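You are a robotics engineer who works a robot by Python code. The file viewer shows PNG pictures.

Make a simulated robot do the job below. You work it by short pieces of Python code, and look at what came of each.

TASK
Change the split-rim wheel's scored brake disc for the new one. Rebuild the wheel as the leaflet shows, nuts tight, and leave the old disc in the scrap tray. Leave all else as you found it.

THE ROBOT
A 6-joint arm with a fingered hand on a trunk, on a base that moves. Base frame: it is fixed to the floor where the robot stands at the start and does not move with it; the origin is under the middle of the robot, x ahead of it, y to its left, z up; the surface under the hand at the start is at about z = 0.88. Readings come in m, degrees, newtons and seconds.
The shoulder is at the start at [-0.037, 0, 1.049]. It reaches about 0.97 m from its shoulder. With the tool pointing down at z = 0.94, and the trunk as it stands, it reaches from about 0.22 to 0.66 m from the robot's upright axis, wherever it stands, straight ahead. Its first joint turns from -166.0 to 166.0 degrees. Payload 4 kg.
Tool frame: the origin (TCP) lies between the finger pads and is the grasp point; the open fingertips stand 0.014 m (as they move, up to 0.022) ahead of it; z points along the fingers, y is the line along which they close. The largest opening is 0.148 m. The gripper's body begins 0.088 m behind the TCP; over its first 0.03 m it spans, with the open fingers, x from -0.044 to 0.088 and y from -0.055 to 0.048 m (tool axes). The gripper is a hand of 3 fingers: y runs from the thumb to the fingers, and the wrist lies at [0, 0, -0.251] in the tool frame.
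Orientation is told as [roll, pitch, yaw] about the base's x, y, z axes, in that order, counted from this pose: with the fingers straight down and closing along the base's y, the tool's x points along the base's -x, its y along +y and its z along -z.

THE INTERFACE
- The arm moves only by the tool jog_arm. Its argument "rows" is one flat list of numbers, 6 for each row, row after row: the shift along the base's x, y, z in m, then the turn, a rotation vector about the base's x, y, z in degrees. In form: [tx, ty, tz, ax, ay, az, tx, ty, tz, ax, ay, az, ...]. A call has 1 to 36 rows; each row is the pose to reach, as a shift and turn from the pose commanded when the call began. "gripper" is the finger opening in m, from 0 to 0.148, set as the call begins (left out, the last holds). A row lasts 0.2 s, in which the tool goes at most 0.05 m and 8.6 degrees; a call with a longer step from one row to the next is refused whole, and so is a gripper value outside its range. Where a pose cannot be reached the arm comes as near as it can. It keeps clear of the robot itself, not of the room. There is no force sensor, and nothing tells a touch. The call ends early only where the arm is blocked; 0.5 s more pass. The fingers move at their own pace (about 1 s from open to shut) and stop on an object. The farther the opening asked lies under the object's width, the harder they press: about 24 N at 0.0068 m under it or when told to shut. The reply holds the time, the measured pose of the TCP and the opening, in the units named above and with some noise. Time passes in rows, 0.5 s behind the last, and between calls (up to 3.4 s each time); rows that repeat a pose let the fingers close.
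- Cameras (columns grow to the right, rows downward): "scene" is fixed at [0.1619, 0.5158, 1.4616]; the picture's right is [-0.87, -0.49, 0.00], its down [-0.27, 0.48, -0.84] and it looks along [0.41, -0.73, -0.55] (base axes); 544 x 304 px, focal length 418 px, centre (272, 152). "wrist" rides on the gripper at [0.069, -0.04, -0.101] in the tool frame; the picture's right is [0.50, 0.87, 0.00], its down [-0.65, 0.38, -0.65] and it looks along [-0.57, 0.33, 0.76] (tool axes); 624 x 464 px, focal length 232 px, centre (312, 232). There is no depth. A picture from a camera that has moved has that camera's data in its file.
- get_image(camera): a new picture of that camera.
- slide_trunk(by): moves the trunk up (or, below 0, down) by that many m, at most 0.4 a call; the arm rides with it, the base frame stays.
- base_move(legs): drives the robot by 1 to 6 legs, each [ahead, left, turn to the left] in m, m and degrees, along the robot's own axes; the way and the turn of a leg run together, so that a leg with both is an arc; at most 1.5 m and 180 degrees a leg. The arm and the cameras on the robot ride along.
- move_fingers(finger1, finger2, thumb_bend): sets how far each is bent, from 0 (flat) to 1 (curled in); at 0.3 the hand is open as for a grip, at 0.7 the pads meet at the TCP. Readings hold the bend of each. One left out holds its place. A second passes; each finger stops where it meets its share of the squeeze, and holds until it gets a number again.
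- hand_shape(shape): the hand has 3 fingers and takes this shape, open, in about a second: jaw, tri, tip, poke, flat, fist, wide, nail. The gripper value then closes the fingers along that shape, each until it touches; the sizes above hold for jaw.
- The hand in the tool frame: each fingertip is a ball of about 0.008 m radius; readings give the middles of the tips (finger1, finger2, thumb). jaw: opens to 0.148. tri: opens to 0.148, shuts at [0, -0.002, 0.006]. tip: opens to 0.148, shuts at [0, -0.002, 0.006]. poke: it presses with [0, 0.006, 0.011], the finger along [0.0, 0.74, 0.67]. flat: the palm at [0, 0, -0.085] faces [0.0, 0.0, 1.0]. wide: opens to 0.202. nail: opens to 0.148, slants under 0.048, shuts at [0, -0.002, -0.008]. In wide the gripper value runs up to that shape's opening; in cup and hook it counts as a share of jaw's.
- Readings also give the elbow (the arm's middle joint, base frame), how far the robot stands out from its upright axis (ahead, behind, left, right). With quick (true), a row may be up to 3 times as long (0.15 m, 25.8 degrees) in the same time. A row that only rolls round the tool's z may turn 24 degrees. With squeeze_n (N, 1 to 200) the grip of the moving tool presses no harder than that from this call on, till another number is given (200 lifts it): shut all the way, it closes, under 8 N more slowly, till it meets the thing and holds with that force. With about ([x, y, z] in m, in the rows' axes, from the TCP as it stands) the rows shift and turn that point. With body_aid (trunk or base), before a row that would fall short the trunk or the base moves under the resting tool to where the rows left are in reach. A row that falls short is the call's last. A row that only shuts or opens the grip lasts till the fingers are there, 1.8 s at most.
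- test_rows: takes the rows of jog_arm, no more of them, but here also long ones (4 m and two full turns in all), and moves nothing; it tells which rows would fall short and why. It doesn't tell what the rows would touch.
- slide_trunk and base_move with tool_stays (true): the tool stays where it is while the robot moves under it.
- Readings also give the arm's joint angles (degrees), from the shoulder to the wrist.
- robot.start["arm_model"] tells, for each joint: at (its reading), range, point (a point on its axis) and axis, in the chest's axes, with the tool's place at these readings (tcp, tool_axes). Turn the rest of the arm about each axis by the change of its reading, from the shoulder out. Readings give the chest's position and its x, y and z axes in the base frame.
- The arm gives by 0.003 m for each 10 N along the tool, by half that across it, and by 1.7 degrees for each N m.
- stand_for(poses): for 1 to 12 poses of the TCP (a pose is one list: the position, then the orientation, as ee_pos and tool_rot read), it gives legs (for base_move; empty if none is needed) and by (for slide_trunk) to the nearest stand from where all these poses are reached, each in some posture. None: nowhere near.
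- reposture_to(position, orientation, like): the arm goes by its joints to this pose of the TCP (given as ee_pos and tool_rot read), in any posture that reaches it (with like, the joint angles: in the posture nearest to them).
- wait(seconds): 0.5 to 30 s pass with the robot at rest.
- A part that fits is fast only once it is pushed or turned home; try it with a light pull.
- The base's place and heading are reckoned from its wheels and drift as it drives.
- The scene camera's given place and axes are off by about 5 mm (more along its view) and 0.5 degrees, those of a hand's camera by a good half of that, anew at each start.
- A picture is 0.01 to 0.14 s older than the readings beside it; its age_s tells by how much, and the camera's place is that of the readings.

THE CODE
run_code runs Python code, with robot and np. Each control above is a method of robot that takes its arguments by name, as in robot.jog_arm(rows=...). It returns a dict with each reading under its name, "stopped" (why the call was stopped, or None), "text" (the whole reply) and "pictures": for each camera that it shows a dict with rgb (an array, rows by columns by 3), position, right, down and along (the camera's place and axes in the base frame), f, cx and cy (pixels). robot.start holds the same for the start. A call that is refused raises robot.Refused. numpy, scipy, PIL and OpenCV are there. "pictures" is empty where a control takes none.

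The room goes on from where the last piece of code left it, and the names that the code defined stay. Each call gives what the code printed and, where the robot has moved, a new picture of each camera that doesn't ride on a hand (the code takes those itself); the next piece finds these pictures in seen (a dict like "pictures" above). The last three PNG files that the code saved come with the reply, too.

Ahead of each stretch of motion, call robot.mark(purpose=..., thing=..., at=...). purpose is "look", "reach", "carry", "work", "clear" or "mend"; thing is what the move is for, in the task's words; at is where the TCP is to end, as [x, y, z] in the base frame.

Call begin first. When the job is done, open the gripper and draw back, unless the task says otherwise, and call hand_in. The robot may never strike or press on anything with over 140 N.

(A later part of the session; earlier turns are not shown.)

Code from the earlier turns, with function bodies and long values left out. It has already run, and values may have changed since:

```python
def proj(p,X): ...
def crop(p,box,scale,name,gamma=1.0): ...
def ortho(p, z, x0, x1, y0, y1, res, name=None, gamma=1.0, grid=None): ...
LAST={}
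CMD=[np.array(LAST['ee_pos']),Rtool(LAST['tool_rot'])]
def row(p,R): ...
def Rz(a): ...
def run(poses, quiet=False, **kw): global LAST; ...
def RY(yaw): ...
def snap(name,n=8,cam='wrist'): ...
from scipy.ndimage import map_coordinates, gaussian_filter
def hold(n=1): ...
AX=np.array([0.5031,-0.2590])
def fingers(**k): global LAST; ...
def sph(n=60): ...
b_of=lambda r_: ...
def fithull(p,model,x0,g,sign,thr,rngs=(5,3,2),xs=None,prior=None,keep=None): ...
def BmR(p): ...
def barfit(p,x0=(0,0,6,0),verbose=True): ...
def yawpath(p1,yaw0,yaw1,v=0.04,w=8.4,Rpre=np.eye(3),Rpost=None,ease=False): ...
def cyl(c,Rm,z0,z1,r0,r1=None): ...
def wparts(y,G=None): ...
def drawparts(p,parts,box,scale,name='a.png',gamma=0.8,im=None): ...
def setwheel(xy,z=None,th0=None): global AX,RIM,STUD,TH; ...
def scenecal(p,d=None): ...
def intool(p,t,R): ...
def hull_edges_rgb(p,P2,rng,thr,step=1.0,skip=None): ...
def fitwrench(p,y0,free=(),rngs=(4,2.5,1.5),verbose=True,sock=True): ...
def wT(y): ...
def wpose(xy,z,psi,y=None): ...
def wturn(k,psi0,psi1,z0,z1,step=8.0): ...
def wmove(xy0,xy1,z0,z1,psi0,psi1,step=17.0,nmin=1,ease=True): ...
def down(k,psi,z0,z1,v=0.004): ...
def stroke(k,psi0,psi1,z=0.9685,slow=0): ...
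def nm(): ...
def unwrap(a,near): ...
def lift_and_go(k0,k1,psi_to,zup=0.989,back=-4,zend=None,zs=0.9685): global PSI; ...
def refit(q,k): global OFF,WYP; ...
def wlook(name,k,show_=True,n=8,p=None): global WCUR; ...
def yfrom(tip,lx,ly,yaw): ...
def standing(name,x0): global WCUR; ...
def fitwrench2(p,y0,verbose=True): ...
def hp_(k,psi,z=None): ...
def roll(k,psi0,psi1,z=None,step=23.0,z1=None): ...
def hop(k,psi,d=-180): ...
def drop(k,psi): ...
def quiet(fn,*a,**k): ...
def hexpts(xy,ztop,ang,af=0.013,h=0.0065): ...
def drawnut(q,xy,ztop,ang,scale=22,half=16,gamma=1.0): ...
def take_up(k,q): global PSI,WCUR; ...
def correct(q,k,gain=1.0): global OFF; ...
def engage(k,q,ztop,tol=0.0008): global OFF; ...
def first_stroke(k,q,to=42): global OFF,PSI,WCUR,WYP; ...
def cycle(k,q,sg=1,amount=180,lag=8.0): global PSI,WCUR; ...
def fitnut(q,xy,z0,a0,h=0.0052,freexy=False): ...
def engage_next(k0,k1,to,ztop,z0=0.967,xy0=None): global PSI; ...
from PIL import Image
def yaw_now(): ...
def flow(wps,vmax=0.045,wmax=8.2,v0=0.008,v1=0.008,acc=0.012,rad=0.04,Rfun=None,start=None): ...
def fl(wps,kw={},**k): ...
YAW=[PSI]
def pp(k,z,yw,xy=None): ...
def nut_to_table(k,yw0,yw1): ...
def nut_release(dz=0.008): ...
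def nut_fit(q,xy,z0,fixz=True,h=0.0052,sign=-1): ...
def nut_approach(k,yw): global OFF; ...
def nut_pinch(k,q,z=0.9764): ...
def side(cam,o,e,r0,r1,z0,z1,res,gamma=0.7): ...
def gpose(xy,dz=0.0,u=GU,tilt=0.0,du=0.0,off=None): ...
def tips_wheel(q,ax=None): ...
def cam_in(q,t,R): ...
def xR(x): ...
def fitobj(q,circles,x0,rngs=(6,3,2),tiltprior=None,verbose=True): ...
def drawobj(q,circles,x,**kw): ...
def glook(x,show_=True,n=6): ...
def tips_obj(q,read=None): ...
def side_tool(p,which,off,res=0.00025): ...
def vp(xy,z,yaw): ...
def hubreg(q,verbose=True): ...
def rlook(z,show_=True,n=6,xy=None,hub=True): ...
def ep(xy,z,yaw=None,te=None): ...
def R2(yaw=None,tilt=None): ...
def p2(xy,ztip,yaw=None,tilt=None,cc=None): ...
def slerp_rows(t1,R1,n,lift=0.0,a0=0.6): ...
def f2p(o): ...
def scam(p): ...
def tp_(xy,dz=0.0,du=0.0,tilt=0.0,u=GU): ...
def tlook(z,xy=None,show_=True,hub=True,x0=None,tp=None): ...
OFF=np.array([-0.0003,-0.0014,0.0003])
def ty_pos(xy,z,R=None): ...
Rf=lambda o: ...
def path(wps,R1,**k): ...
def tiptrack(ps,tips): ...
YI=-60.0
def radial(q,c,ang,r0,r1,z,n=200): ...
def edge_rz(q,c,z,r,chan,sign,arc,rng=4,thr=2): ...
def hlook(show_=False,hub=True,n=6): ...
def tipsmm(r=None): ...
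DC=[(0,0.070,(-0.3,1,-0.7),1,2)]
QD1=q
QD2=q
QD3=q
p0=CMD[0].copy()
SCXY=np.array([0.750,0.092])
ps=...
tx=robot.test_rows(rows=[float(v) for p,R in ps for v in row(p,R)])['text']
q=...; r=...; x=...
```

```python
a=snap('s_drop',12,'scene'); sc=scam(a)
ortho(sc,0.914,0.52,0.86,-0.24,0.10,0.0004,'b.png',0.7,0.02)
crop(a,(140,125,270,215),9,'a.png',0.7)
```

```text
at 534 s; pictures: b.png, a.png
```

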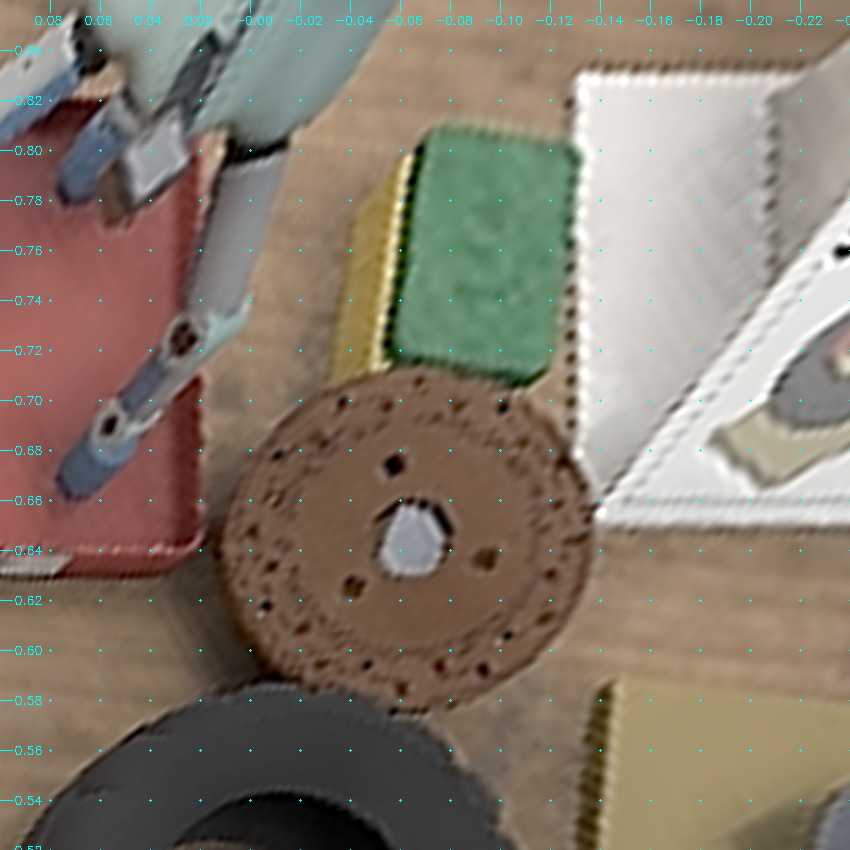

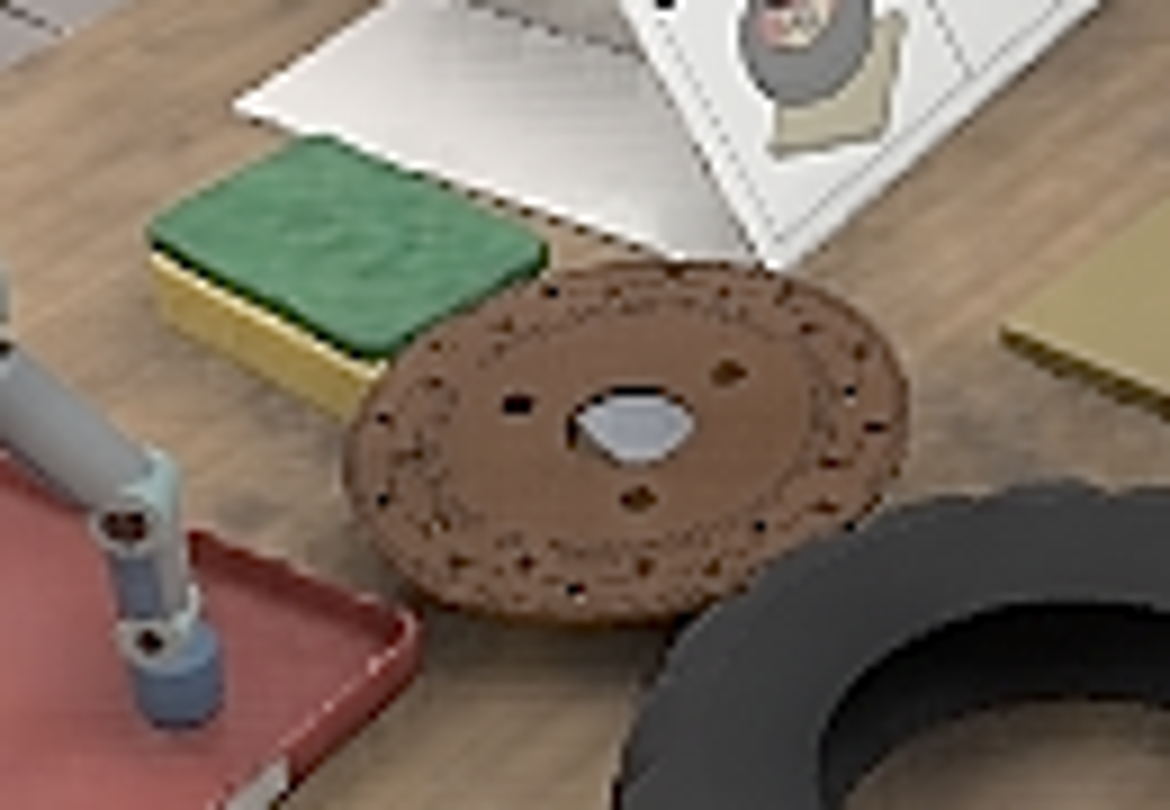

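```python
ims=[np.hstack([side_tool(qq,w,0.0) for qq in (QD1,QD2,QD3)]) for w in (0,2)]
Image.fromarray(np.vstack(ims)).save('a.png')
```

```text
at 534 s; pictures: a.png
```

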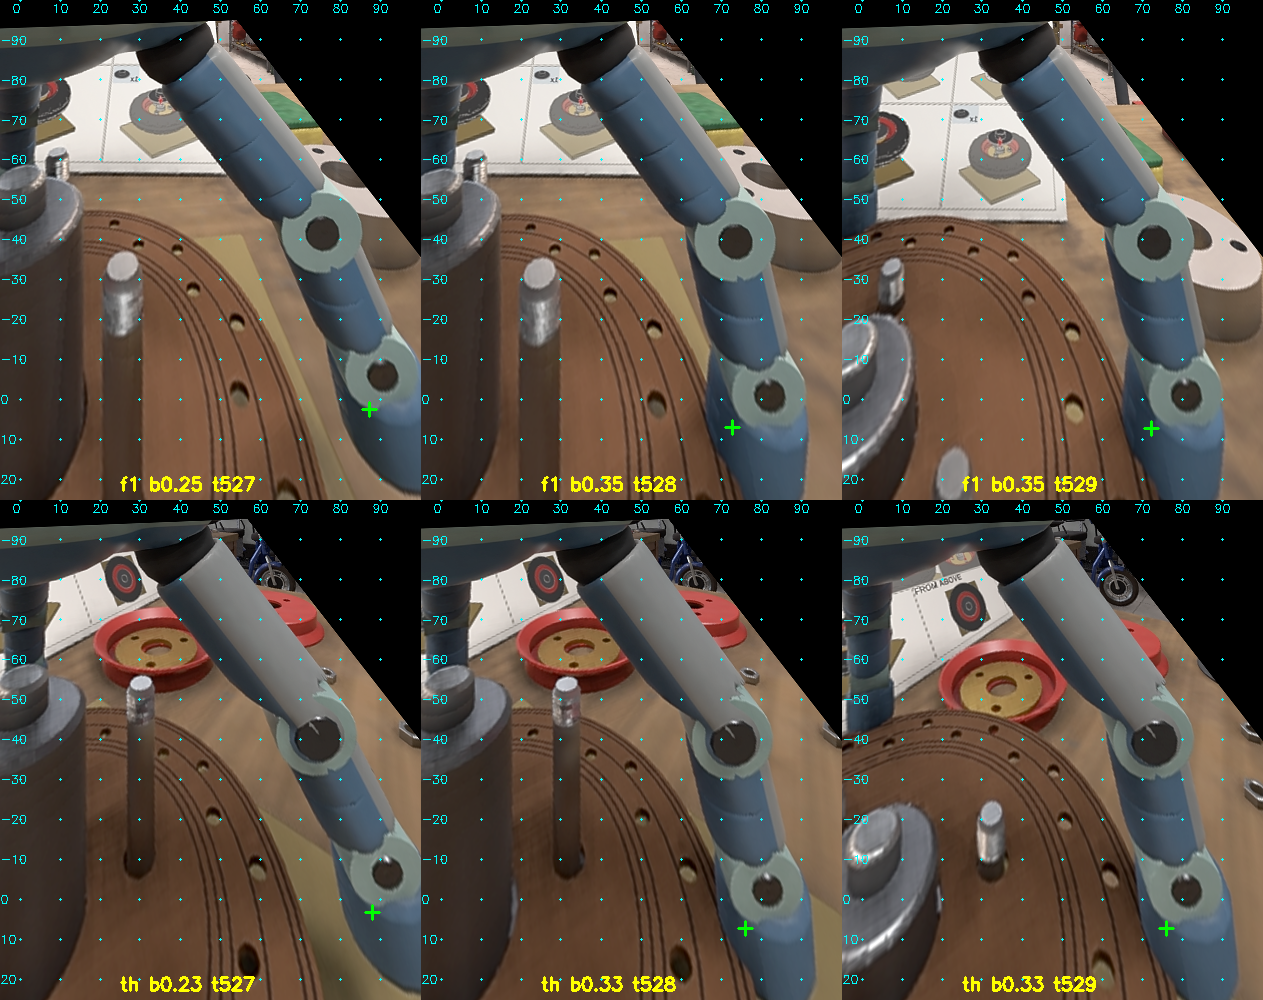

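```python
p0=CMD[0].copy(); YAW[0]=YI; YD=-77.0
goal=np.r_[0.643,-0.070,0.958]+OFF
robot.mark(purpose='mend',thing='scored brake disc',at=[0.643,-0.07,0.91])
ps=flow([(p0+[0,0,0.06],YI),(goal+[0,0,0.008],YD),(goal,YD,0.01)],v0=0.01,v1=0.006,rad=0.025)
r=run(ps,quiet=True,gripper=0.148); YAW[0]=YD; print(r['bend'],tipsmm())
q=hlook(hub=False); QD5=q
DC3=[(0,0.070,(0.33,0.33,0.33),0,2)]
x=fitobj(q,DC3,[0.645,-0.063,0.914,0,0],rngs=(8,4,3,2),tiltprior=1); print('in hand',np.round(q['R'].T@(x[:3]-q['tcp'])*1000,1),'cmd-prior',np.round((CMD[0]-q['tcp'])*1000,1))
drawobj(q,DC3,x,scale=2,gamma=0.8);
ortho(q,0.912,0.52,0.80,-0.22,0.08,0.0004,'b.png',0.7,0.02);
```

```text
err mm [-0.4  0.6  1.3] deg [-0.  -0.3 -0.1] w 0.1479
[0.3, 0.3, 0.3] [[70.8, 40.7, 6.2], [-70.5, 41.7, 6.8], [-0.7, -82.6, 6.6]]
  obj [ 0.6434 -0.0637  0.9114] tilt xy [-2.65 -1.48] n [90] res 0.32
in hand [ 7.1  2.3 48.1] cmd-prior [ 0.2 -0.4 -1.2]
at 536 s; pictures: scene, a.png, b.png
```

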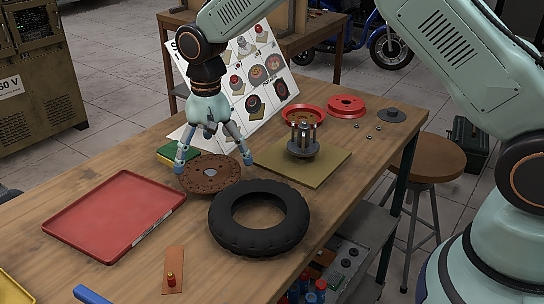

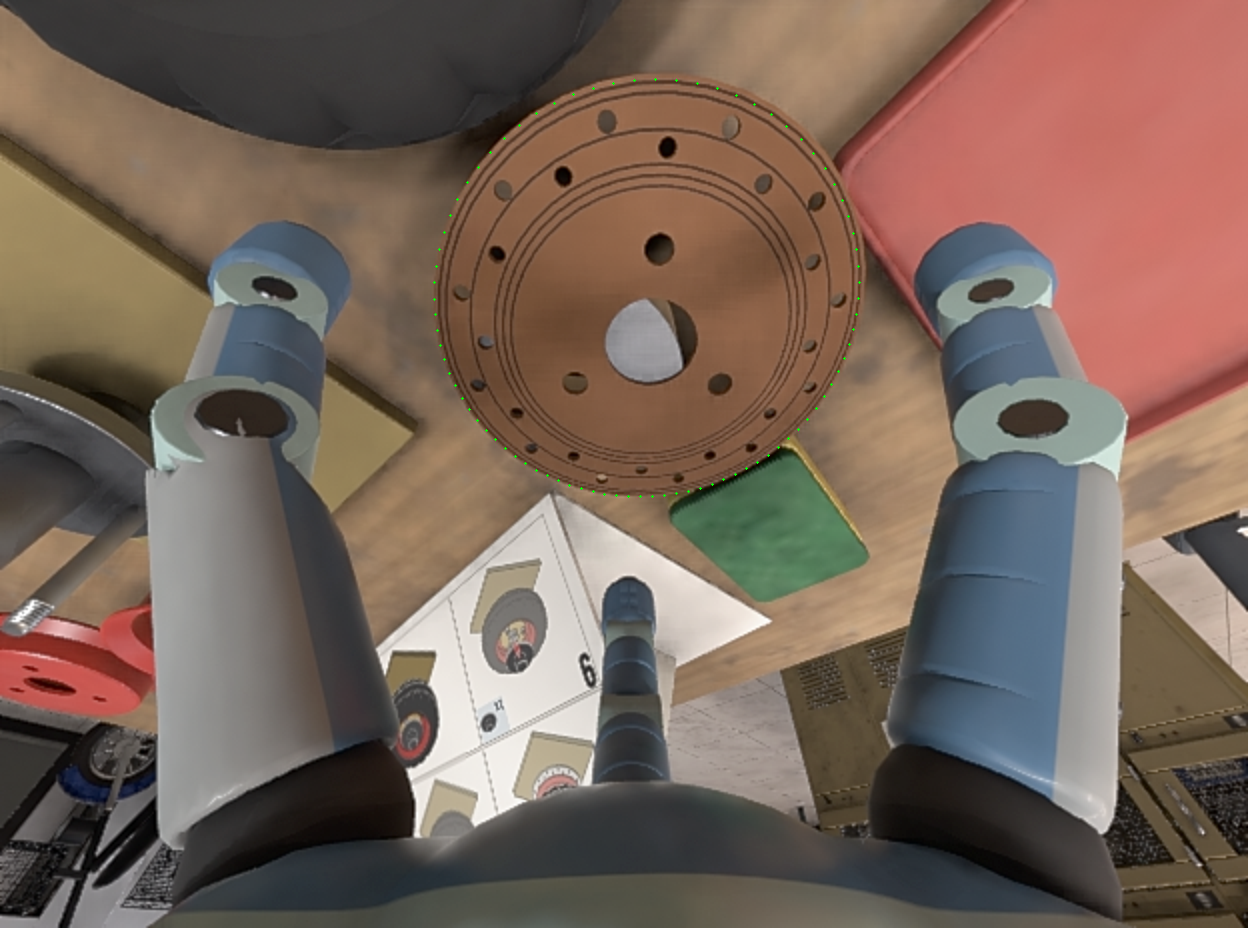

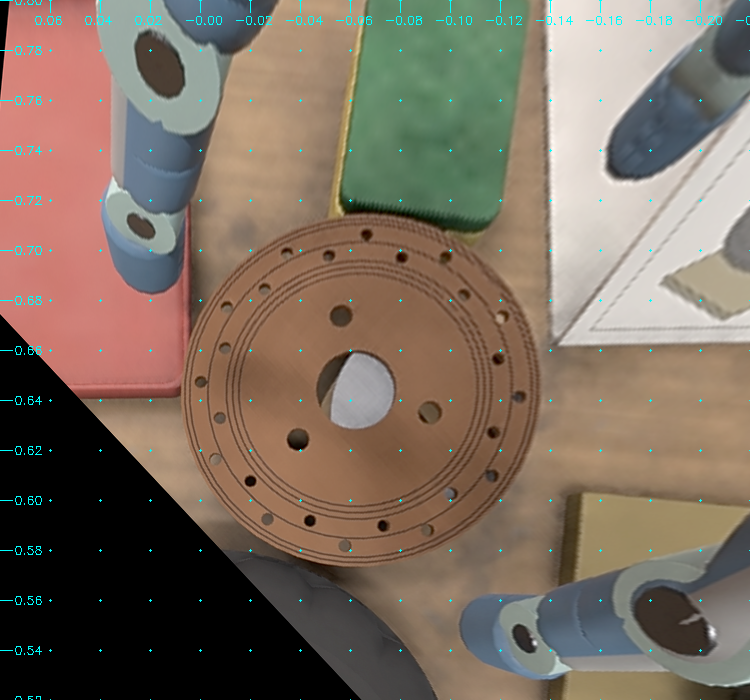

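```python
YD=-78.5
goal=np.r_[0.6425,-0.0673,0.9092]+OFF+[0.0003,0.0006,0]
ps=flow([(goal+[0,0,0.03],YD,0.015),(goal,YD,0.012)],v0=0.008,v1=0.004,rad=0.01)
r=run(ps,quiet=True); YAW[0]=YD; print(r['bend'],tipsmm())
q=hlook(hub=False); QD6=q
DC3=[(0,0.0695,(0.33,0.33,0.33),0,2),(0,0.0156,(1,0,-1),1,3)]
x=fitobj(q,DC3,[0.6435,-0.0645,0.914,0,0],rngs=(6,4,3,2),tiltprior=0.3); print('in hand',np.round(q['R'].T@(x[:3]-q['tcp'])*1000,1),'cmd-prior',np.round((CMD[0]-q['tcp'])*1000,1))
drawobj(q,DC3,x,scale=2,gamma=0.8);
```

```text
err mm [-1.3  0.7 -0.3] deg [-0.1 -0.1  0.3] w 0.1479
[0.29, 0.3, 0.3] [[72.4, 41.1, 5.2], [-70.5, 41.7, 6.8], [-0.7, -82.6, 6.6]]
  obj [ 0.6444 -0.062   0.9112] tilt xy [-7.69  2.04] n [90, 89] res 0.31
in hand [ 5.2  4.  -2. ] cmd-prior [ 0.9 -0.1  0.3]
at 537 s; pictures: scene, a.png
```

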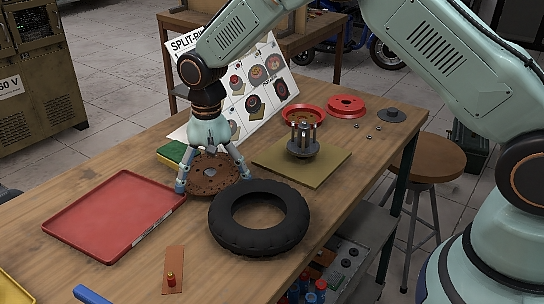

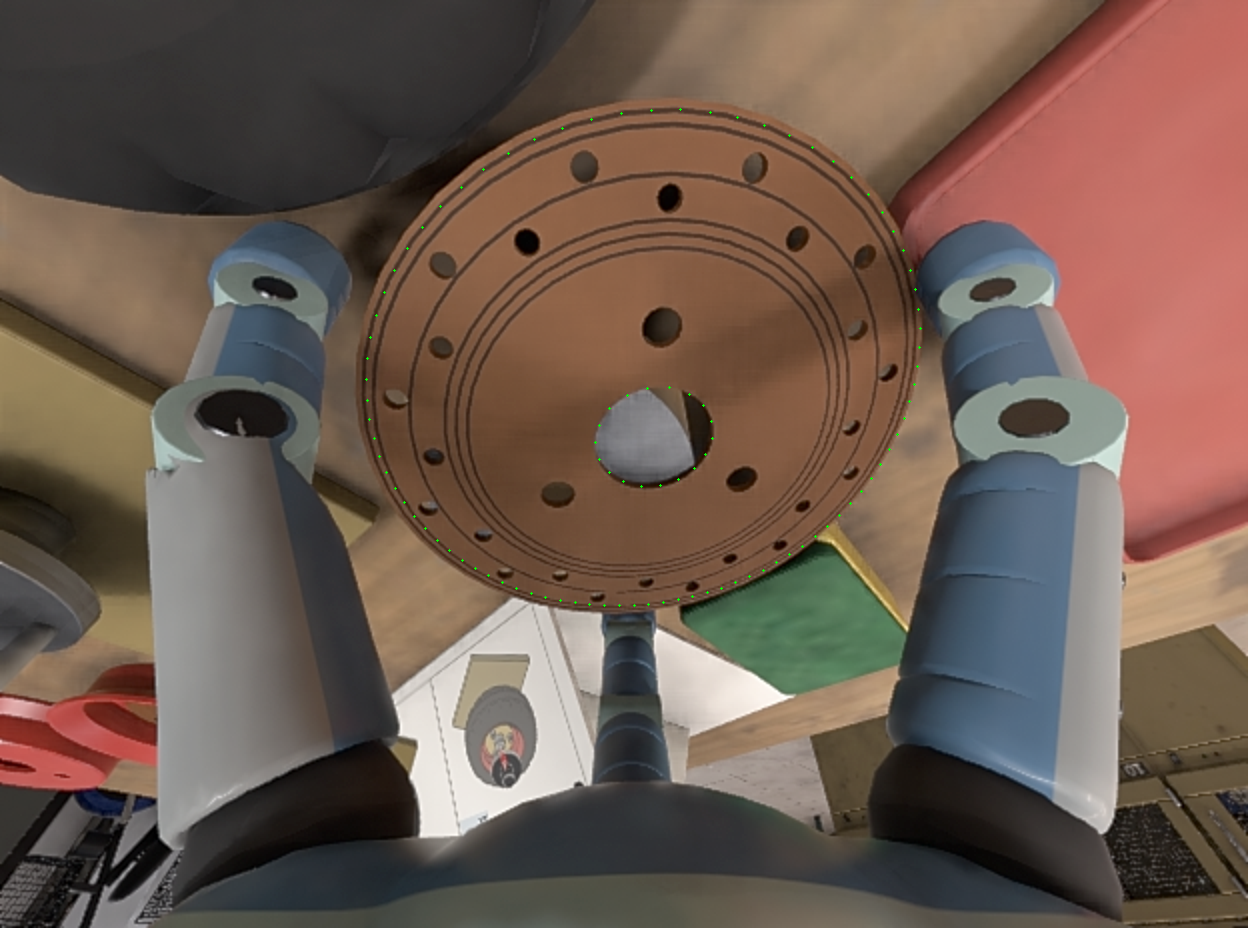

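```python
def samp(q,P,chan=(0.33,0.34,0.33),sig=0.5):
    g=gaussian_filter(q['rgb'].astype(float)@np.array(chan),sig); uv=proj(q,P)
    return map_coordinates(g,[uv[...,1]-0.5,uv[...,0]-0.5],order=1,mode='nearest')
x0=fitobj(QD1,[(0,0.0697,(-0.3,1,-0.7),1,2)],[*AX,0.926,0,0],rngs=(6,4,3,2),tiltprior=0.05)
rr=np.arange(0.036,0.073,0.0001); th=np.radians(np.arange(60,240,2))
P=x0[:3]+np.stack([rr[:,None]*np.cos(th),rr[:,None]*np.sin(th),0*rr[:,None]*th],-1)
prof=np.median(samp(QD1,P),1)
from scipy.signal import find_peaks
pk,_=find_peaks(-prof,prominence=3); RINGS=rr[pk]; print(RINGS)
def ringfit(q,x0,rings=RINGS):
    th=np.radians(np.arange(0,360,3)); x=np.array(x0,float)
    def pts(x,r): return x[:3]+(xR(x)@np.stack([r*np.cos(th),r*np.sin(th),0*th])).T
    from scipy.optimize import minimize
    g0=q['rgb'].astype(float).mean(2)
    for sig in (1.6,1.0,0.6):
        g=gaussian_filter(g0,sig)-gaussian_filter(g0,sig*2.2); g=np.clip(g,-8,8)
        def f(y):
            y=y*[1e-3,1e-3,1e-3,1,1]; uv=proj(q,np.concatenate([pts(y,r) for r in rings]))
            return map_coordinates(g,[uv[:,1]-0.5,uv[:,0]-0.5],order=1,mode='nearest').mean()
        y0=x/[1e-3,1e-3,1e-3,1,1]
        s=minimize(f,y0,method='Nelder-Mead',options=dict(initial_simplex=np.vstack([y0,y0+np.eye(5)*0.8]),xatol=0.02,fatol=1e-4)); x=s.x*[1e-3,1e-3,1e-3,1,1]
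    print('  rings',np.round(x[:3],4),'tilt',np.round(x[3:],2),'score %.2f'%s.fun,'in hand',np.round(q['R'].T@(x[:3]-q['tcp'])*1000,1),'axis',np.round(np.degrees((q['R'].T@xR(x))[:2,2]),1)); return x
DR=[(0,r) for r in RINGS]+[(0,0.0697)]
ringfit(QD2,[0.5068,-0.2532,0.9266,0,0]); ringfit(QD3,[0.5073,-0.2524,0.9642,0,-0.8])
for t in (0,-2.6): ringfit(QD5,[0.6434,-0.0637,0.913,t,t/2])
for z in (0.9125,0.914): x=ringfit(QD6,[0.6435,-0.062,z,-7.5,2])
drawobj(QD6,DR,x,box=(150,30,490,330),scale=4,gamma=0.8);
```

```text
obj [ 0.5073 -0.2523  0.9273] tilt xy [-0. -0.] n [69] res 0.15
[0.0461 0.0486 0.0511 0.0533 0.0587 0.0661 0.0681]
  rings [ 0.5065 -0.2531  0.9275] tilt [-0.11 -0.08] score -4.51 in hand [ 1.6 -3.3  3.4] axis [ 0.1 -0.1]
  rings [ 0.507  -0.2521  0.9652] tilt [ 0.11 -0.74] score -5.14 in hand [ 0.9 -3.8  4.8] axis [ 0.1 -0.7]
  rings [ 0.6452 -0.0628  0.9144] tilt [-1.6   3.26] score -1.99 in hand [ 7.4  4.2 45.1] axis [0.7 3.8]
  rings [ 0.6436 -0.0614  0.9129] tilt [-5.14  3.39] score -2.63 in hand [ 9.2  3.  46.7] axis [4.2 4.8]
  rings [ 0.6433 -0.0609  0.9137] tilt [-9.57  2.84] score -5.47 in hand [ 6.5  3.2 -4.5] axis [8.6 4.8]
  rings [ 0.6434 -0.0609  0.9137] tilt [-9.57  2.84] score -5.47 in hand [ 6.5  3.2 -4.5] axis [8.6 4.8]
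at 537 s; pictures: a.png
```

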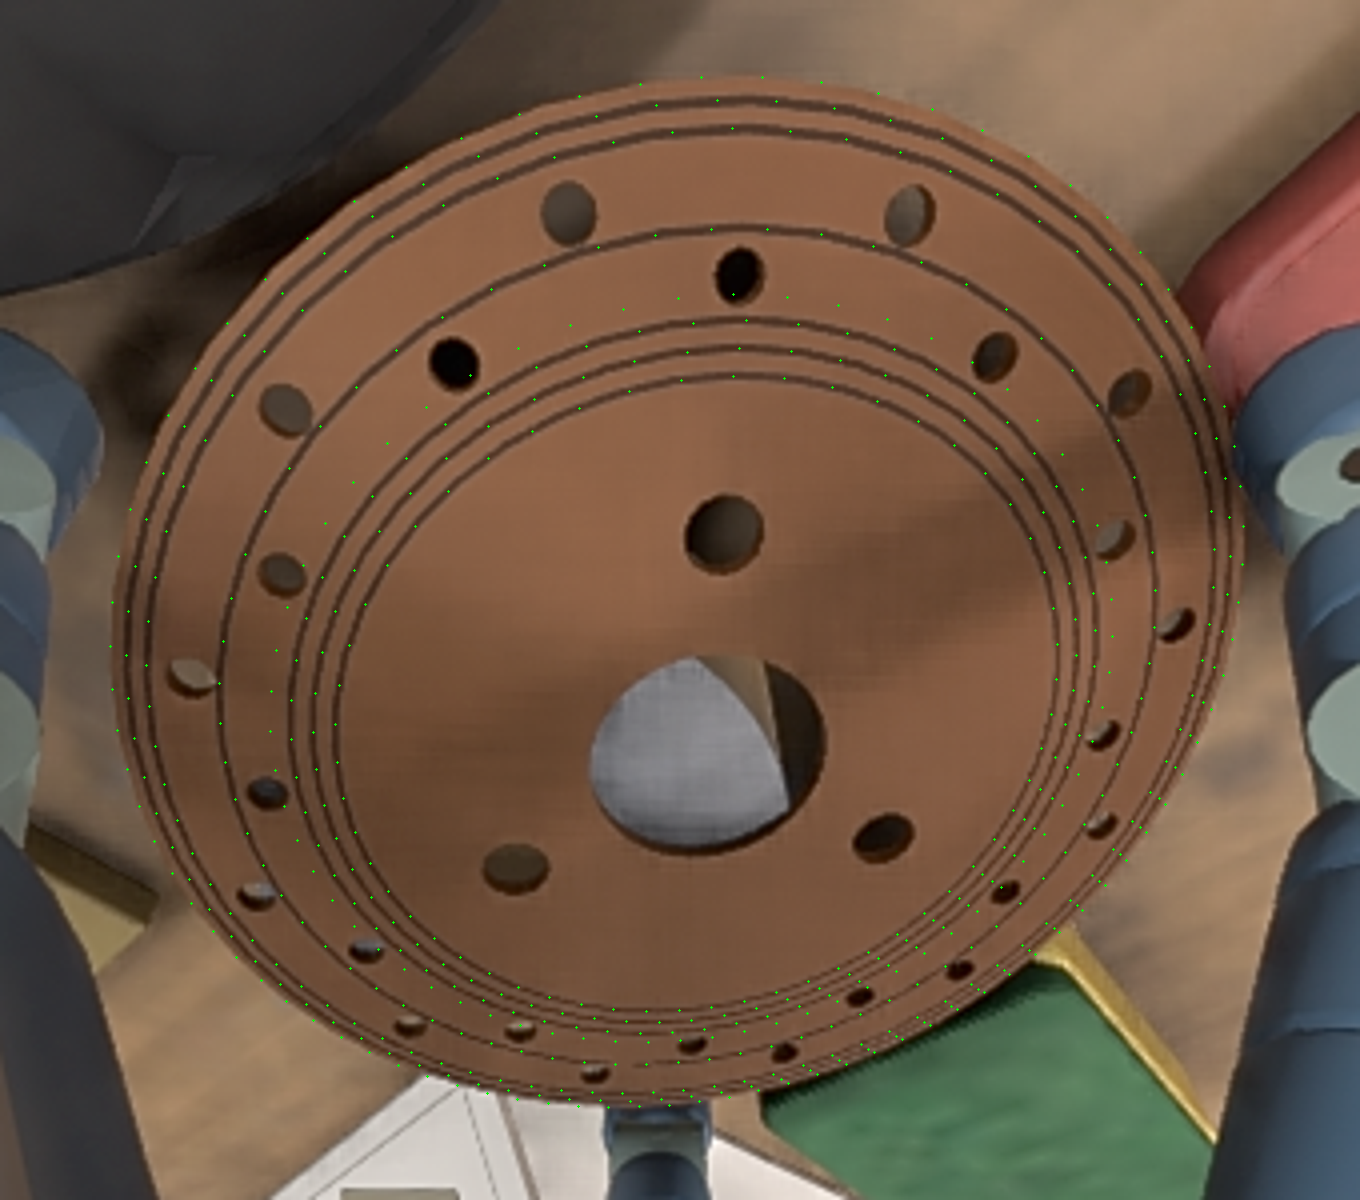

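```python
RINGS=np.array([0.0461,0.0486,0.0511,0.0587,0.0661,0.0681]); DR=[(0,r) for r in RINGS]+[(0,0.0697)]
r=fingers(finger1=0.24)
q=hlook(hub=False); QD7=q
x=ringfit(q,[0.6435,-0.0625,0.9145,0,0],RINGS)
drawobj(q,DR,x,scale=2,gamma=0.8);
```

```text
fingers None [0.23, 0.3, 0.27] [[77.7, 45.0, 1.7], [-70.5, 41.7, 6.8], [-0.7, -82.6, 6.6]] [0.6412, -0.0675, 0.9091]
  rings [ 0.6436 -0.0636  0.9125] tilt [-1.84  0.37] score -2.12 in hand [ 4.   2.9 -3.5] axis [1.5 0.8]
at 538 s; pictures: scene, a.png
```

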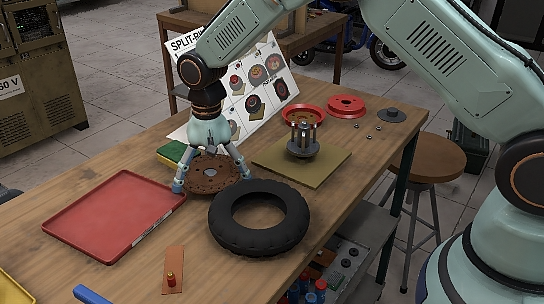

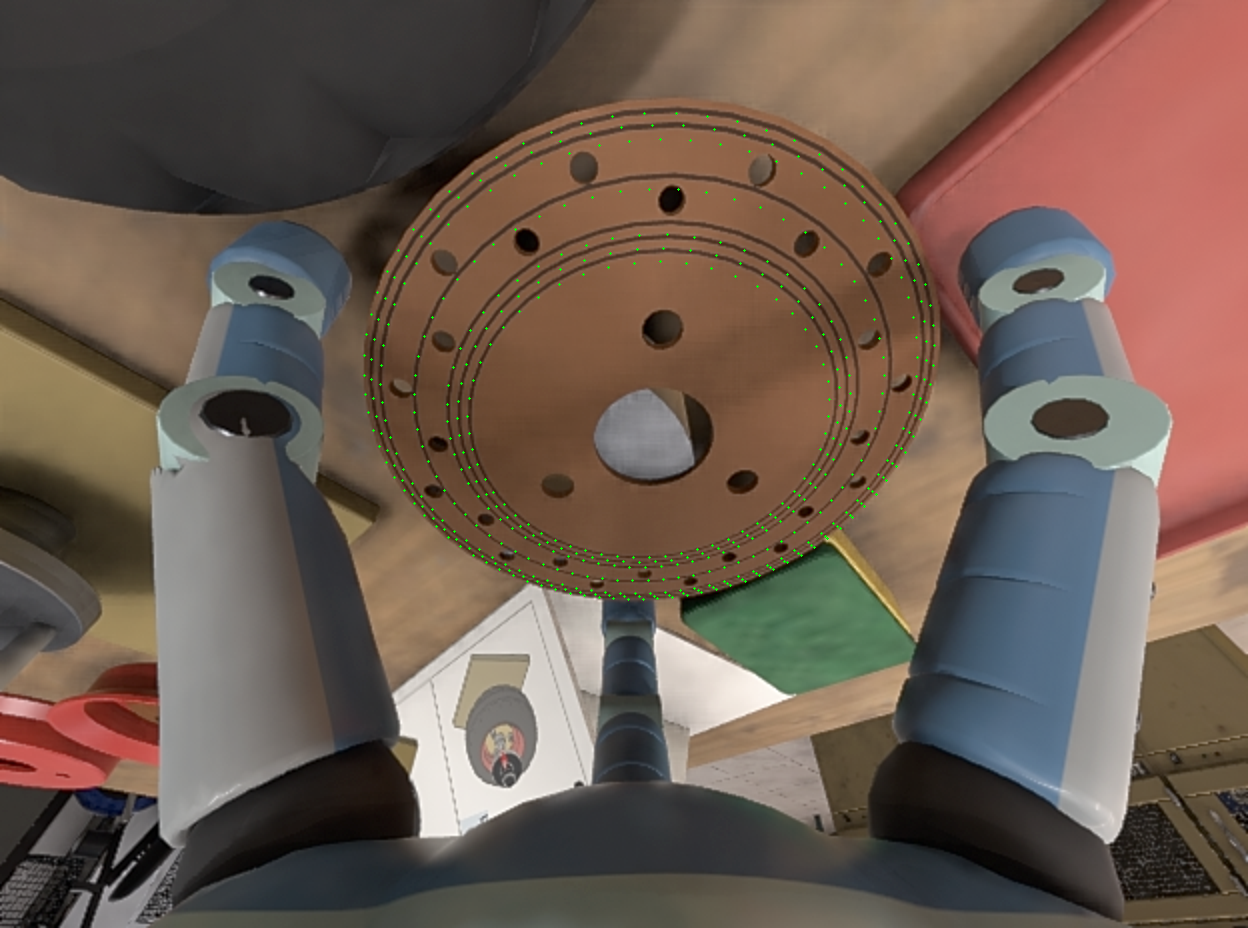

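```python
x=ringfit(q,[0.6434,-0.0612,0.915,0,0],RINGS)
r=run(hold(1),quiet=True,gripper=0.115); print(r['bend'],tipsmm())
q=hlook(hub=False); QD8=q
def dfit(q,x0):
    x=fitobj(q,[(0,0.0697,(1,0,-1),0,1.5),(0,0.0156,(1,0,-1),0,3)],x0,rngs=(7,4,3),tiltprior=3,verbose=False)
    return ringfit(q,x,RINGS)
x=dfit(q,np.r_[q['tcp']+q['R']@[0.001,-0.003,-0.005],0,0])
drawobj(q,DR,x,scale=2,gamma=0.8);
```

```text
rings [ 0.6433 -0.0612  0.9131] tilt [-3.67  0.98] score -6.27 in hand [ 6.4  3.1 -4.1] axis [3.2 1.8]
   err mm [-1.4  0.4 -0.5] deg [-0.1 -0.   0.3] w 0.1298
[0.32, 0.4, 0.35] [[67.9, 38.1, 4.8], [-57.1, 30.6, 6.8], [0.1, -70.7, 6.9]]
  rings [ 0.6422 -0.063   0.9154] tilt [-8.21 -2.76] score -6.64 in hand [ 5.   1.8 -6.4] axis [ 8.5 -1. ]
at 540 s; pictures: scene, a.png
```

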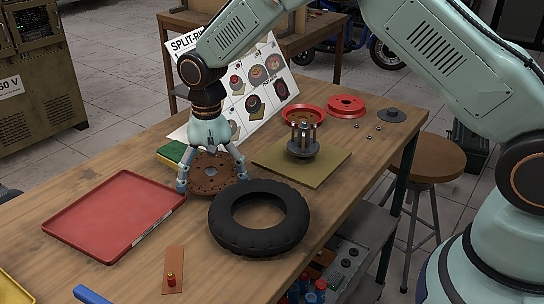

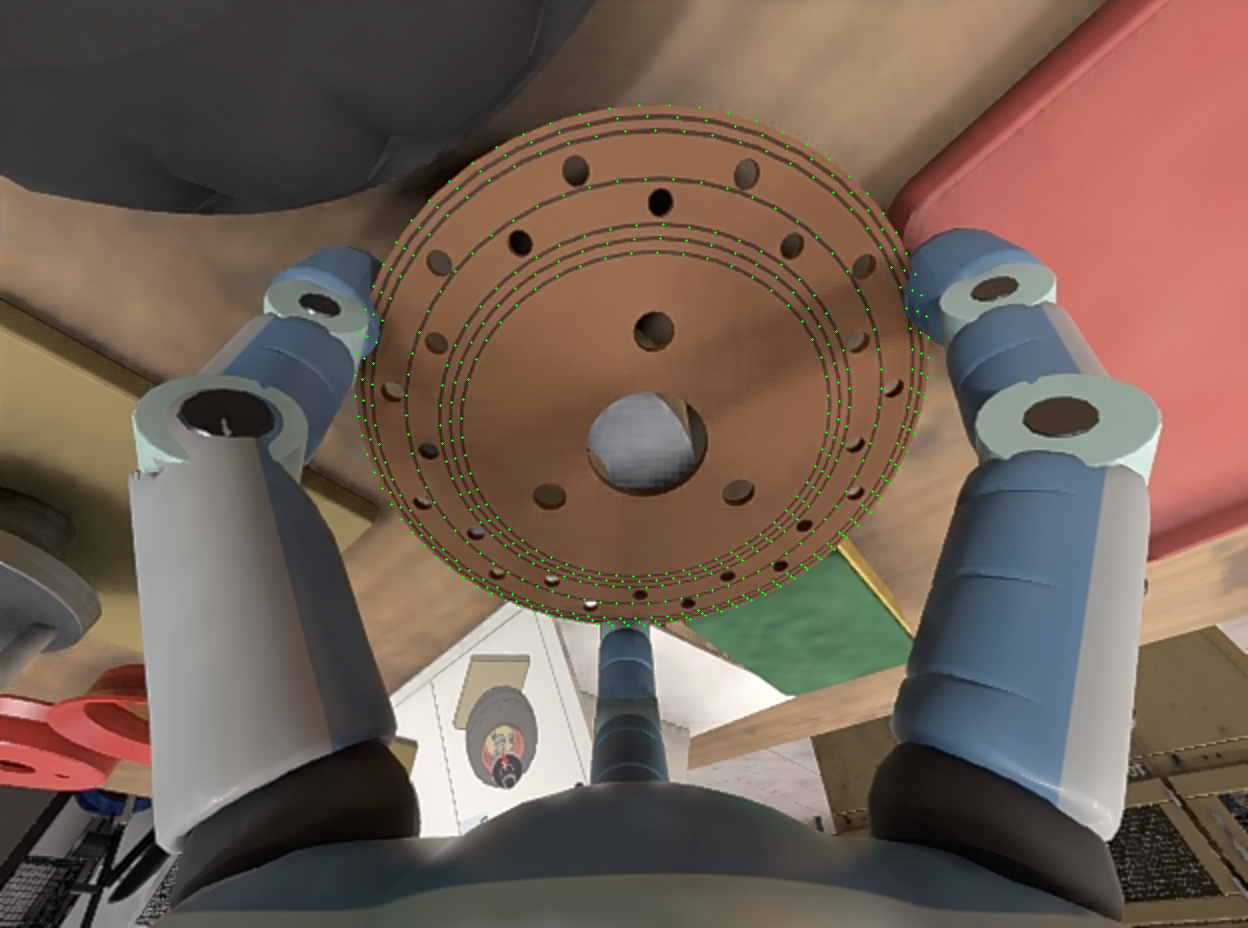

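```python
p0=CMD[0].copy()
robot.mark(purpose='mend',thing='scored brake disc',at=[0.75,0.092,0.899])
r=run([(p0+[0,0,dz],CMD[1]) for dz in (0.004,0.010,0.015)],quiet=True); print(r['bend'],tipsmm())
q=hlook(hub=False); QD9=q
x=ringfit(q,np.r_[q['tcp']+q['R']@[0.005,0.0018,-0.0064],-8.2,-2.8],RINGS)
drawobj(q,DR,x,scale=2,gamma=0.8);
ims=[np.hstack([side_tool(qq,w,0.009) for qq in (QD3,QD6,QD9)]) for w in (0,2)]
Image.fromarray(np.vstack(ims)).save('b.png')
```

```text
err mm [-1.7  0.1  0.7] deg [-0.2 -0.   0.3] w 0.1298
[0.32, 0.39, 0.35] [[69.3, 37.7, 4.9], [-55.8, 32.6, 6.0], [0.1, -70.7, 6.9]]
  rings [ 0.6425 -0.063   0.931 ] tilt [-8.46 -3.06] score -6.67 in hand [ 5.4  2.3 -6. ] axis [ 8.6 -1.2]
at 541 s; pictures: scene, a.png, b.png
```

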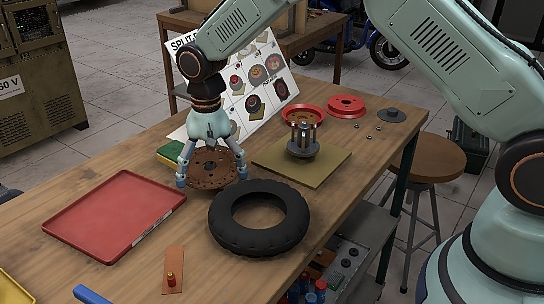

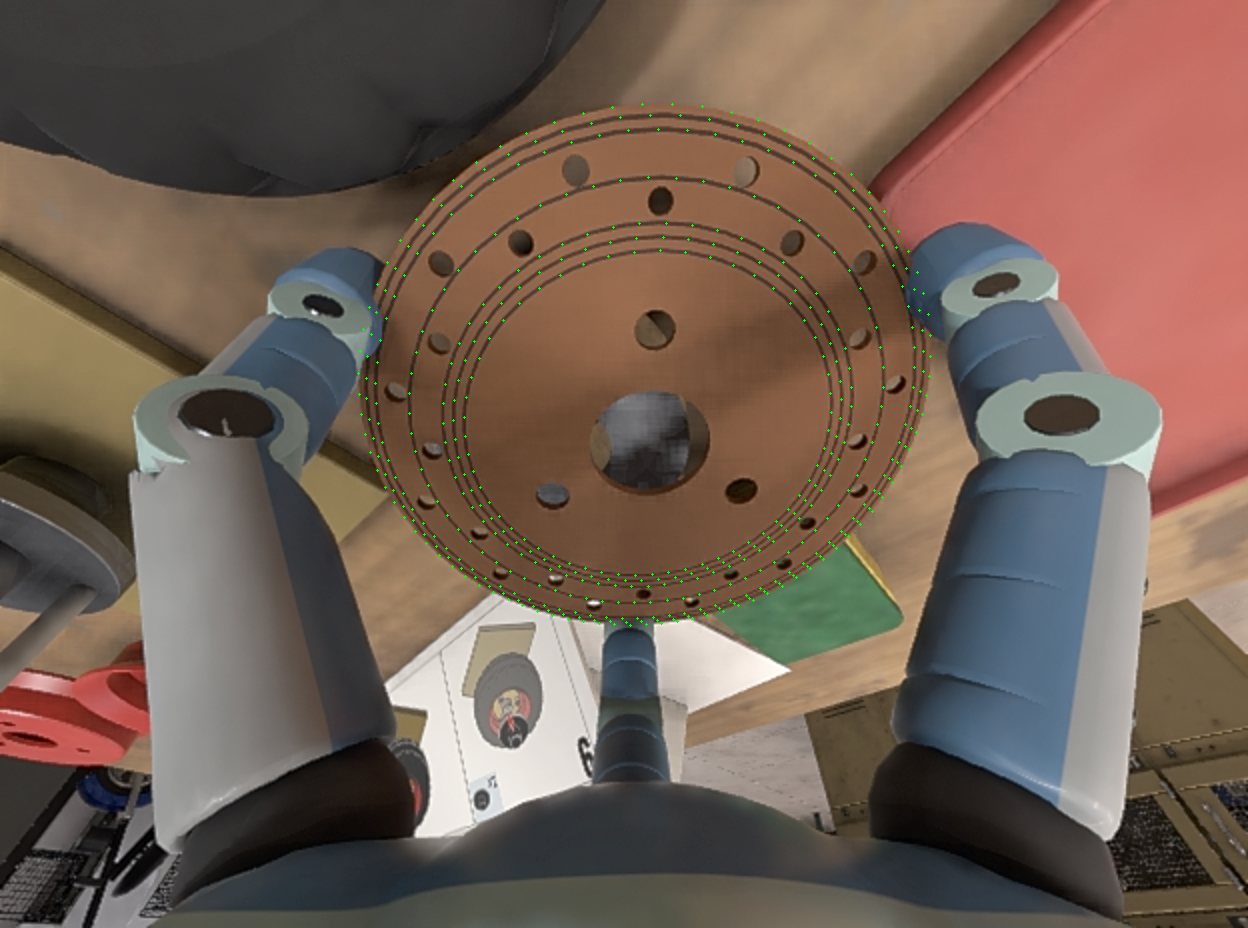

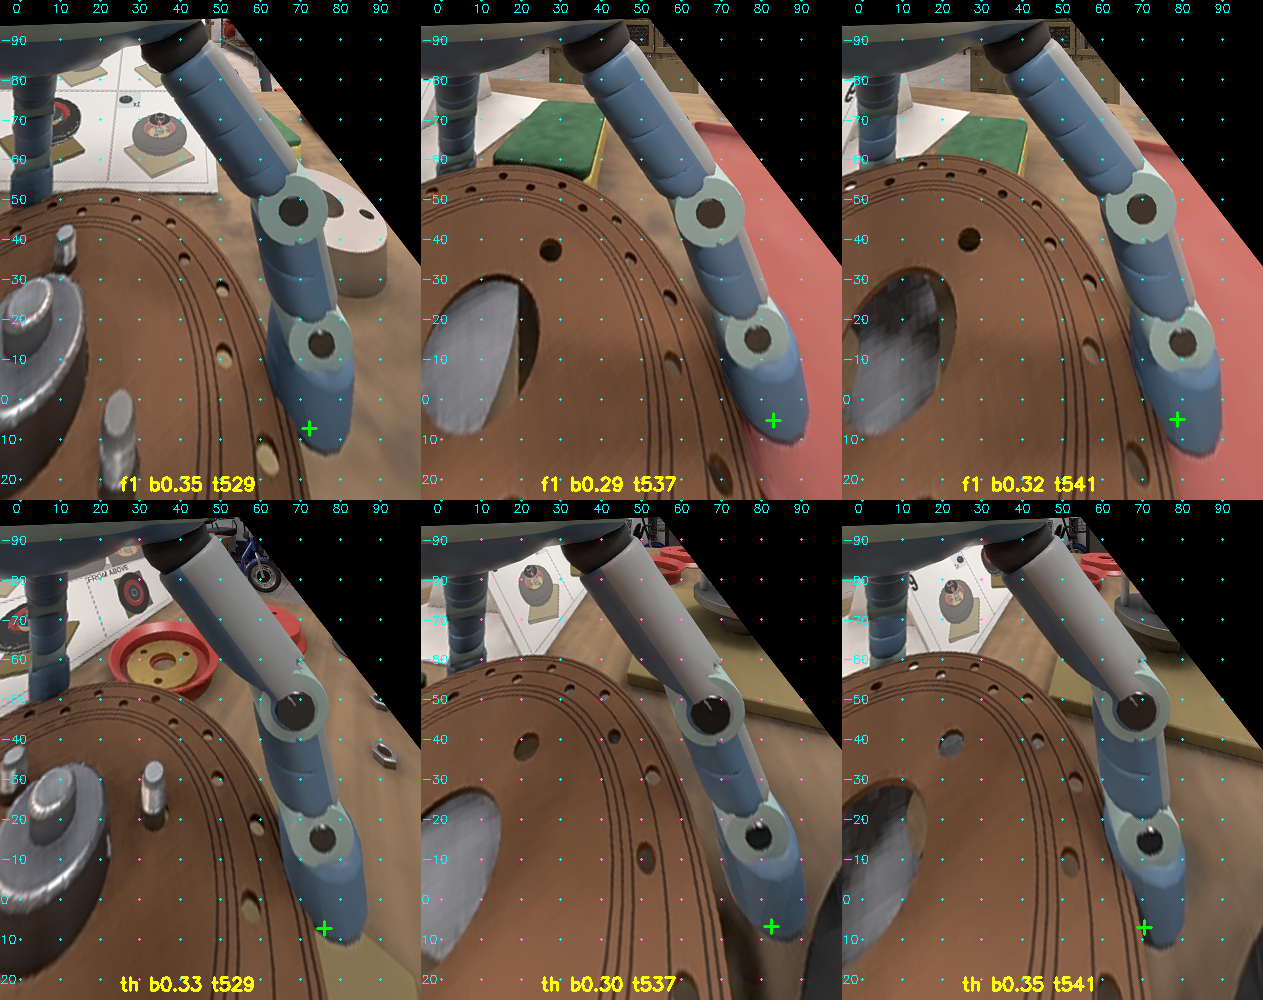

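```python
print(LAST['time_s'])
r=robot.get_image(camera='wrist'); print(r.get('time_s'),r.get('bend'))
q=hlook(hub=False); QD10=q
x=ringfit(q,np.r_[q['tcp']+q['R']@[0.0054,0.0023,-0.006],-8.4,-3],RINGS)
def contacts(q,x):
    c=q['R'].T@(x[:3]-q['tcp']); n=q['R'].T@xR(x)[:,2]
    for nm_,a in zip(('f1','f2','th'),(30,150,270)):
        e=0.0697*np.array([np.cos(np.radians(a)),np.sin(np.radians(a))]); print('   ',nm_,'edge top at z_tool %.1f'%((c[2]-(n[:2]@e)/n[2])*1000),end='')
    print()
contacts(q,x)
for qq,x0 in ((QD8,[0.6422,-0.063,0.9154,-8.21,-2.76]),(QD9,[0.6425,-0.063,0.931,-8.46,-3.06]),(QD2,[0.5065,-0.2531,0.9275,0,0]),(QD3,[0.507,-0.2521,0.9652,0.1,-0.74])):
    contacts(qq,ringfit(qq,x0,RINGS))
```

```text
540.6
None None
  rings [ 0.6425 -0.063   0.931 ] tilt [-8.46 -3.05] score -6.65 in hand [ 5.5  2.3 -6. ] axis [ 8.6 -1.2]
    f1 edge top at z_tool 2.5    f2 edge top at z_tool -16.0    th edge top at z_tool -4.5
  rings [ 0.6422 -0.063   0.9154] tilt [-8.21 -2.77] score -6.64 in hand [ 5.   1.8 -6.4] axis [ 8.5 -1. ]
    f1 edge top at z_tool 2.0    f2 edge top at z_tool -16.1    th edge top at z_tool -5.2
  rings [ 0.6425 -0.063   0.931 ] tilt [-8.46 -3.06] score -6.67 in hand [ 5.4  2.3 -6. ] axis [ 8.6 -1.2]
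    f1 edge top at z_tool 2.5    f2 edge top at z_tool -16.0    th edge top at z_tool -4.5
  rings [ 0.5065 -0.253   0.9275] tilt [-0.13 -0.05] score -5.34 in hand [ 1.6 -3.3  3.5] axis [ 0.1 -0. ]
    f1 edge top at z_tool 3.5    f2 edge top at z_tool 3.3    th edge top at z_tool 3.5
  rings [ 0.507  -0.2521  0.9651] tilt [ 0.09 -0.71] score -6.22 in hand [ 0.9 -3.8  4.8] axis [ 0.1 -0.6]
    f1 edge top at z_tool 4.6    f2 edge top at z_tool 4.3    th edge top at z_tool 5.6
at 541 s; pictures: none, as the robot has not moved
```

```python
rel=np.array([0.0055,0.0023,-0.006]); YD=-65.0
goal=np.r_[0.634,-0.0907,0.9195]-RY(YD)@rel+OFF+[0.0005,0.0008,0]
robot.mark(purpose='mend',thing='scored brake disc',at=[float(v) for v in goal])
ps=flow([(goal+[0,0,0.008],YD,0.02),(goal,YD,0.006)],v0=0.006,v1=0.003,rad=0.006)
print(len(ps))
r=run(ps,quiet=True); YAW[0]=YD
q=hlook(hub=False); x=ringfit(q,np.r_[q['tcp']+q['R']@rel,*(Rz(13.5)@[-8.46,-3.05,0])[:2]],RINGS); contacts(q,x)
r=run(hold(1),quiet=True,gripper=0.16); print(r['bend'],tipsmm())
q=hlook(hub=False); x=dfit(q,[0.634,-0.0907,0.9145,0,0]); contacts(q,x)
drawobj(q,DR,x,scale=2,gamma=0.8);
```

```text
6
   err mm [0.1 1.  0.2] deg [-0.3  0.1 -0.3] w 0.1298
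  rings [ 0.6342 -0.0914  0.9197] tilt [-7.56 -4.71] score -6.66 in hand [ 5.5  2.2 -6. ] axis [ 8.6 -1.2]
    f1 edge top at z_tool 2.4    f2 edge top at z_tool -15.9    th edge top at z_tool -4.5
   err mm [0.1 1.  0. ] deg [-0.2  0.  -0.3] w 0.1601
[0.24, 0.24, 0.17] [[77.9, 44.8, 3.1], [-76.5, 44.2, 3.4], [-0.1, -88.7, 1.4]]
  rings [ 0.6325 -0.0901  0.9138] tilt [-0.26  0.01] score -6.33 in hand [ 7.4  1.2 -0.3] axis [0.  0.1]
    f1 edge top at z_tool -0.2    f2 edge top at z_tool -0.3    th edge top at z_tool -0.4
at 544 s; pictures: scene, a.png
```

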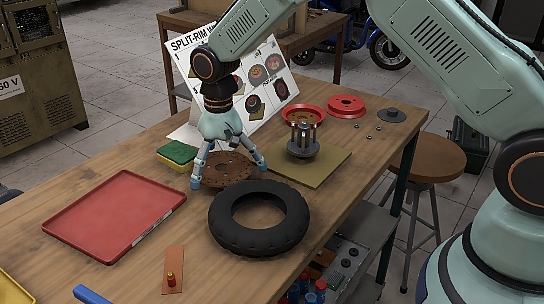

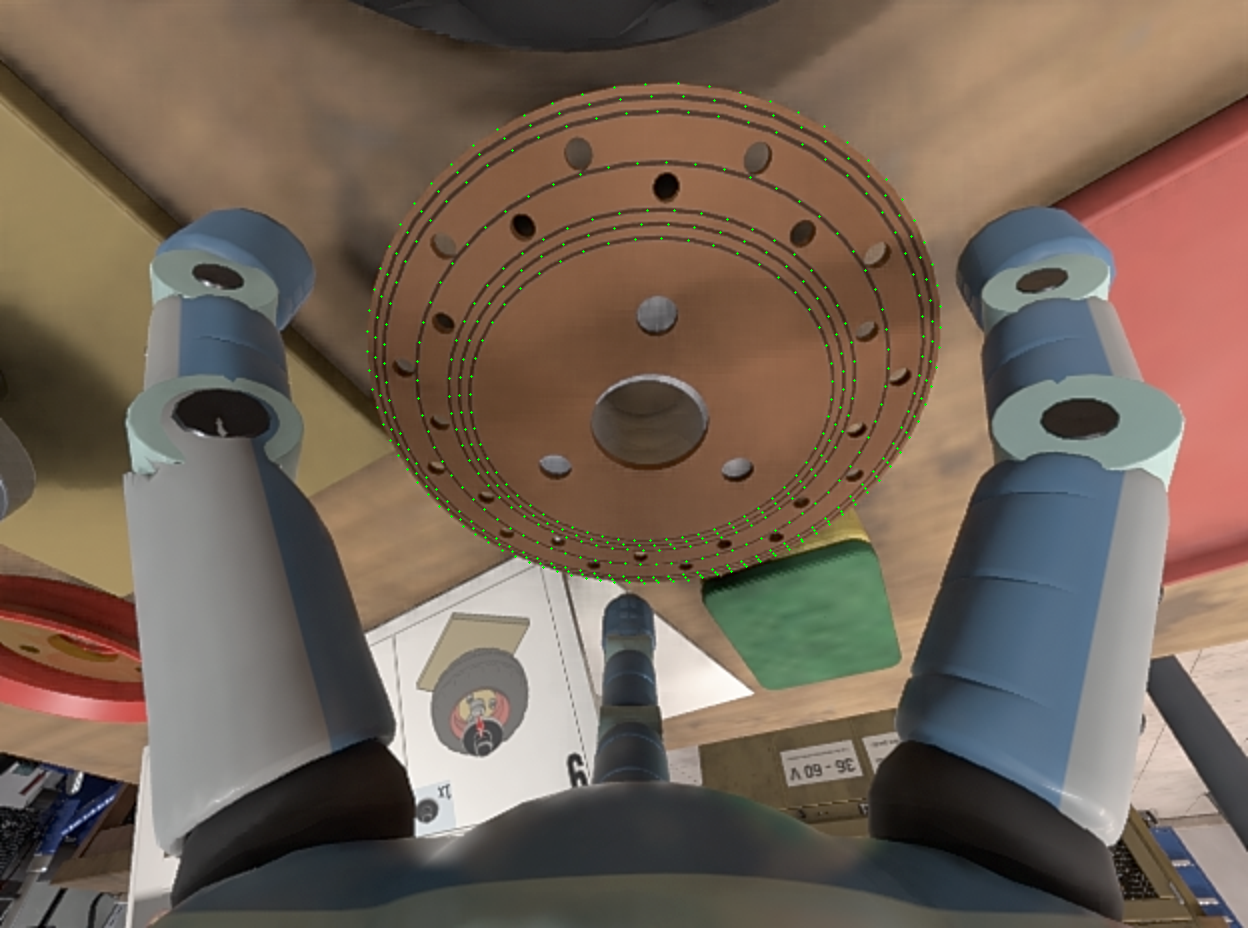

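```python
p0=CMD[0].copy(); dv=CMD[1]@np.array([0.0064,0.0025,0.0])
r=run([(p0+dv*0.8+[0,0,-0.005],CMD[1]),(p0+dv+[0,0,-0.0105],CMD[1])],quiet=True)
r=run(hold(1),quiet=True,gripper=0.115); print(r['bend'],tipsmm())
q=hlook(hub=False); QD11=q; x=dfit(q,[0.6325,-0.0901,0.9138,0,0]); contacts(q,x)
drawobj(q,DR,x,scale=2,gamma=0.8);
```

```text
err mm [-1.2  0.9  0.1] deg [-0.2 -0.1 -0.1] w 0.1599
   err mm [-1.2  0.4 -0.2] deg [-0.2  0.  -0.1] w 0.1312
[0.37, 0.38, 0.33] [[59.6, 35.8, 6.4], [-58.8, 33.7, 6.2], [0.1, -78.7, 5.6]]
  rings [ 0.6289 -0.0906  0.9138] tilt [ 0.05 -1.3 ] score -6.19 in hand [  1.7  -4.6 -10.9] axis [ 0.3 -1.3]
    f1 edge top at z_tool -11.4    f2 edge top at z_tool -12.0    th edge top at z_tool -9.3
at 546 s; pictures: scene, a.png
```

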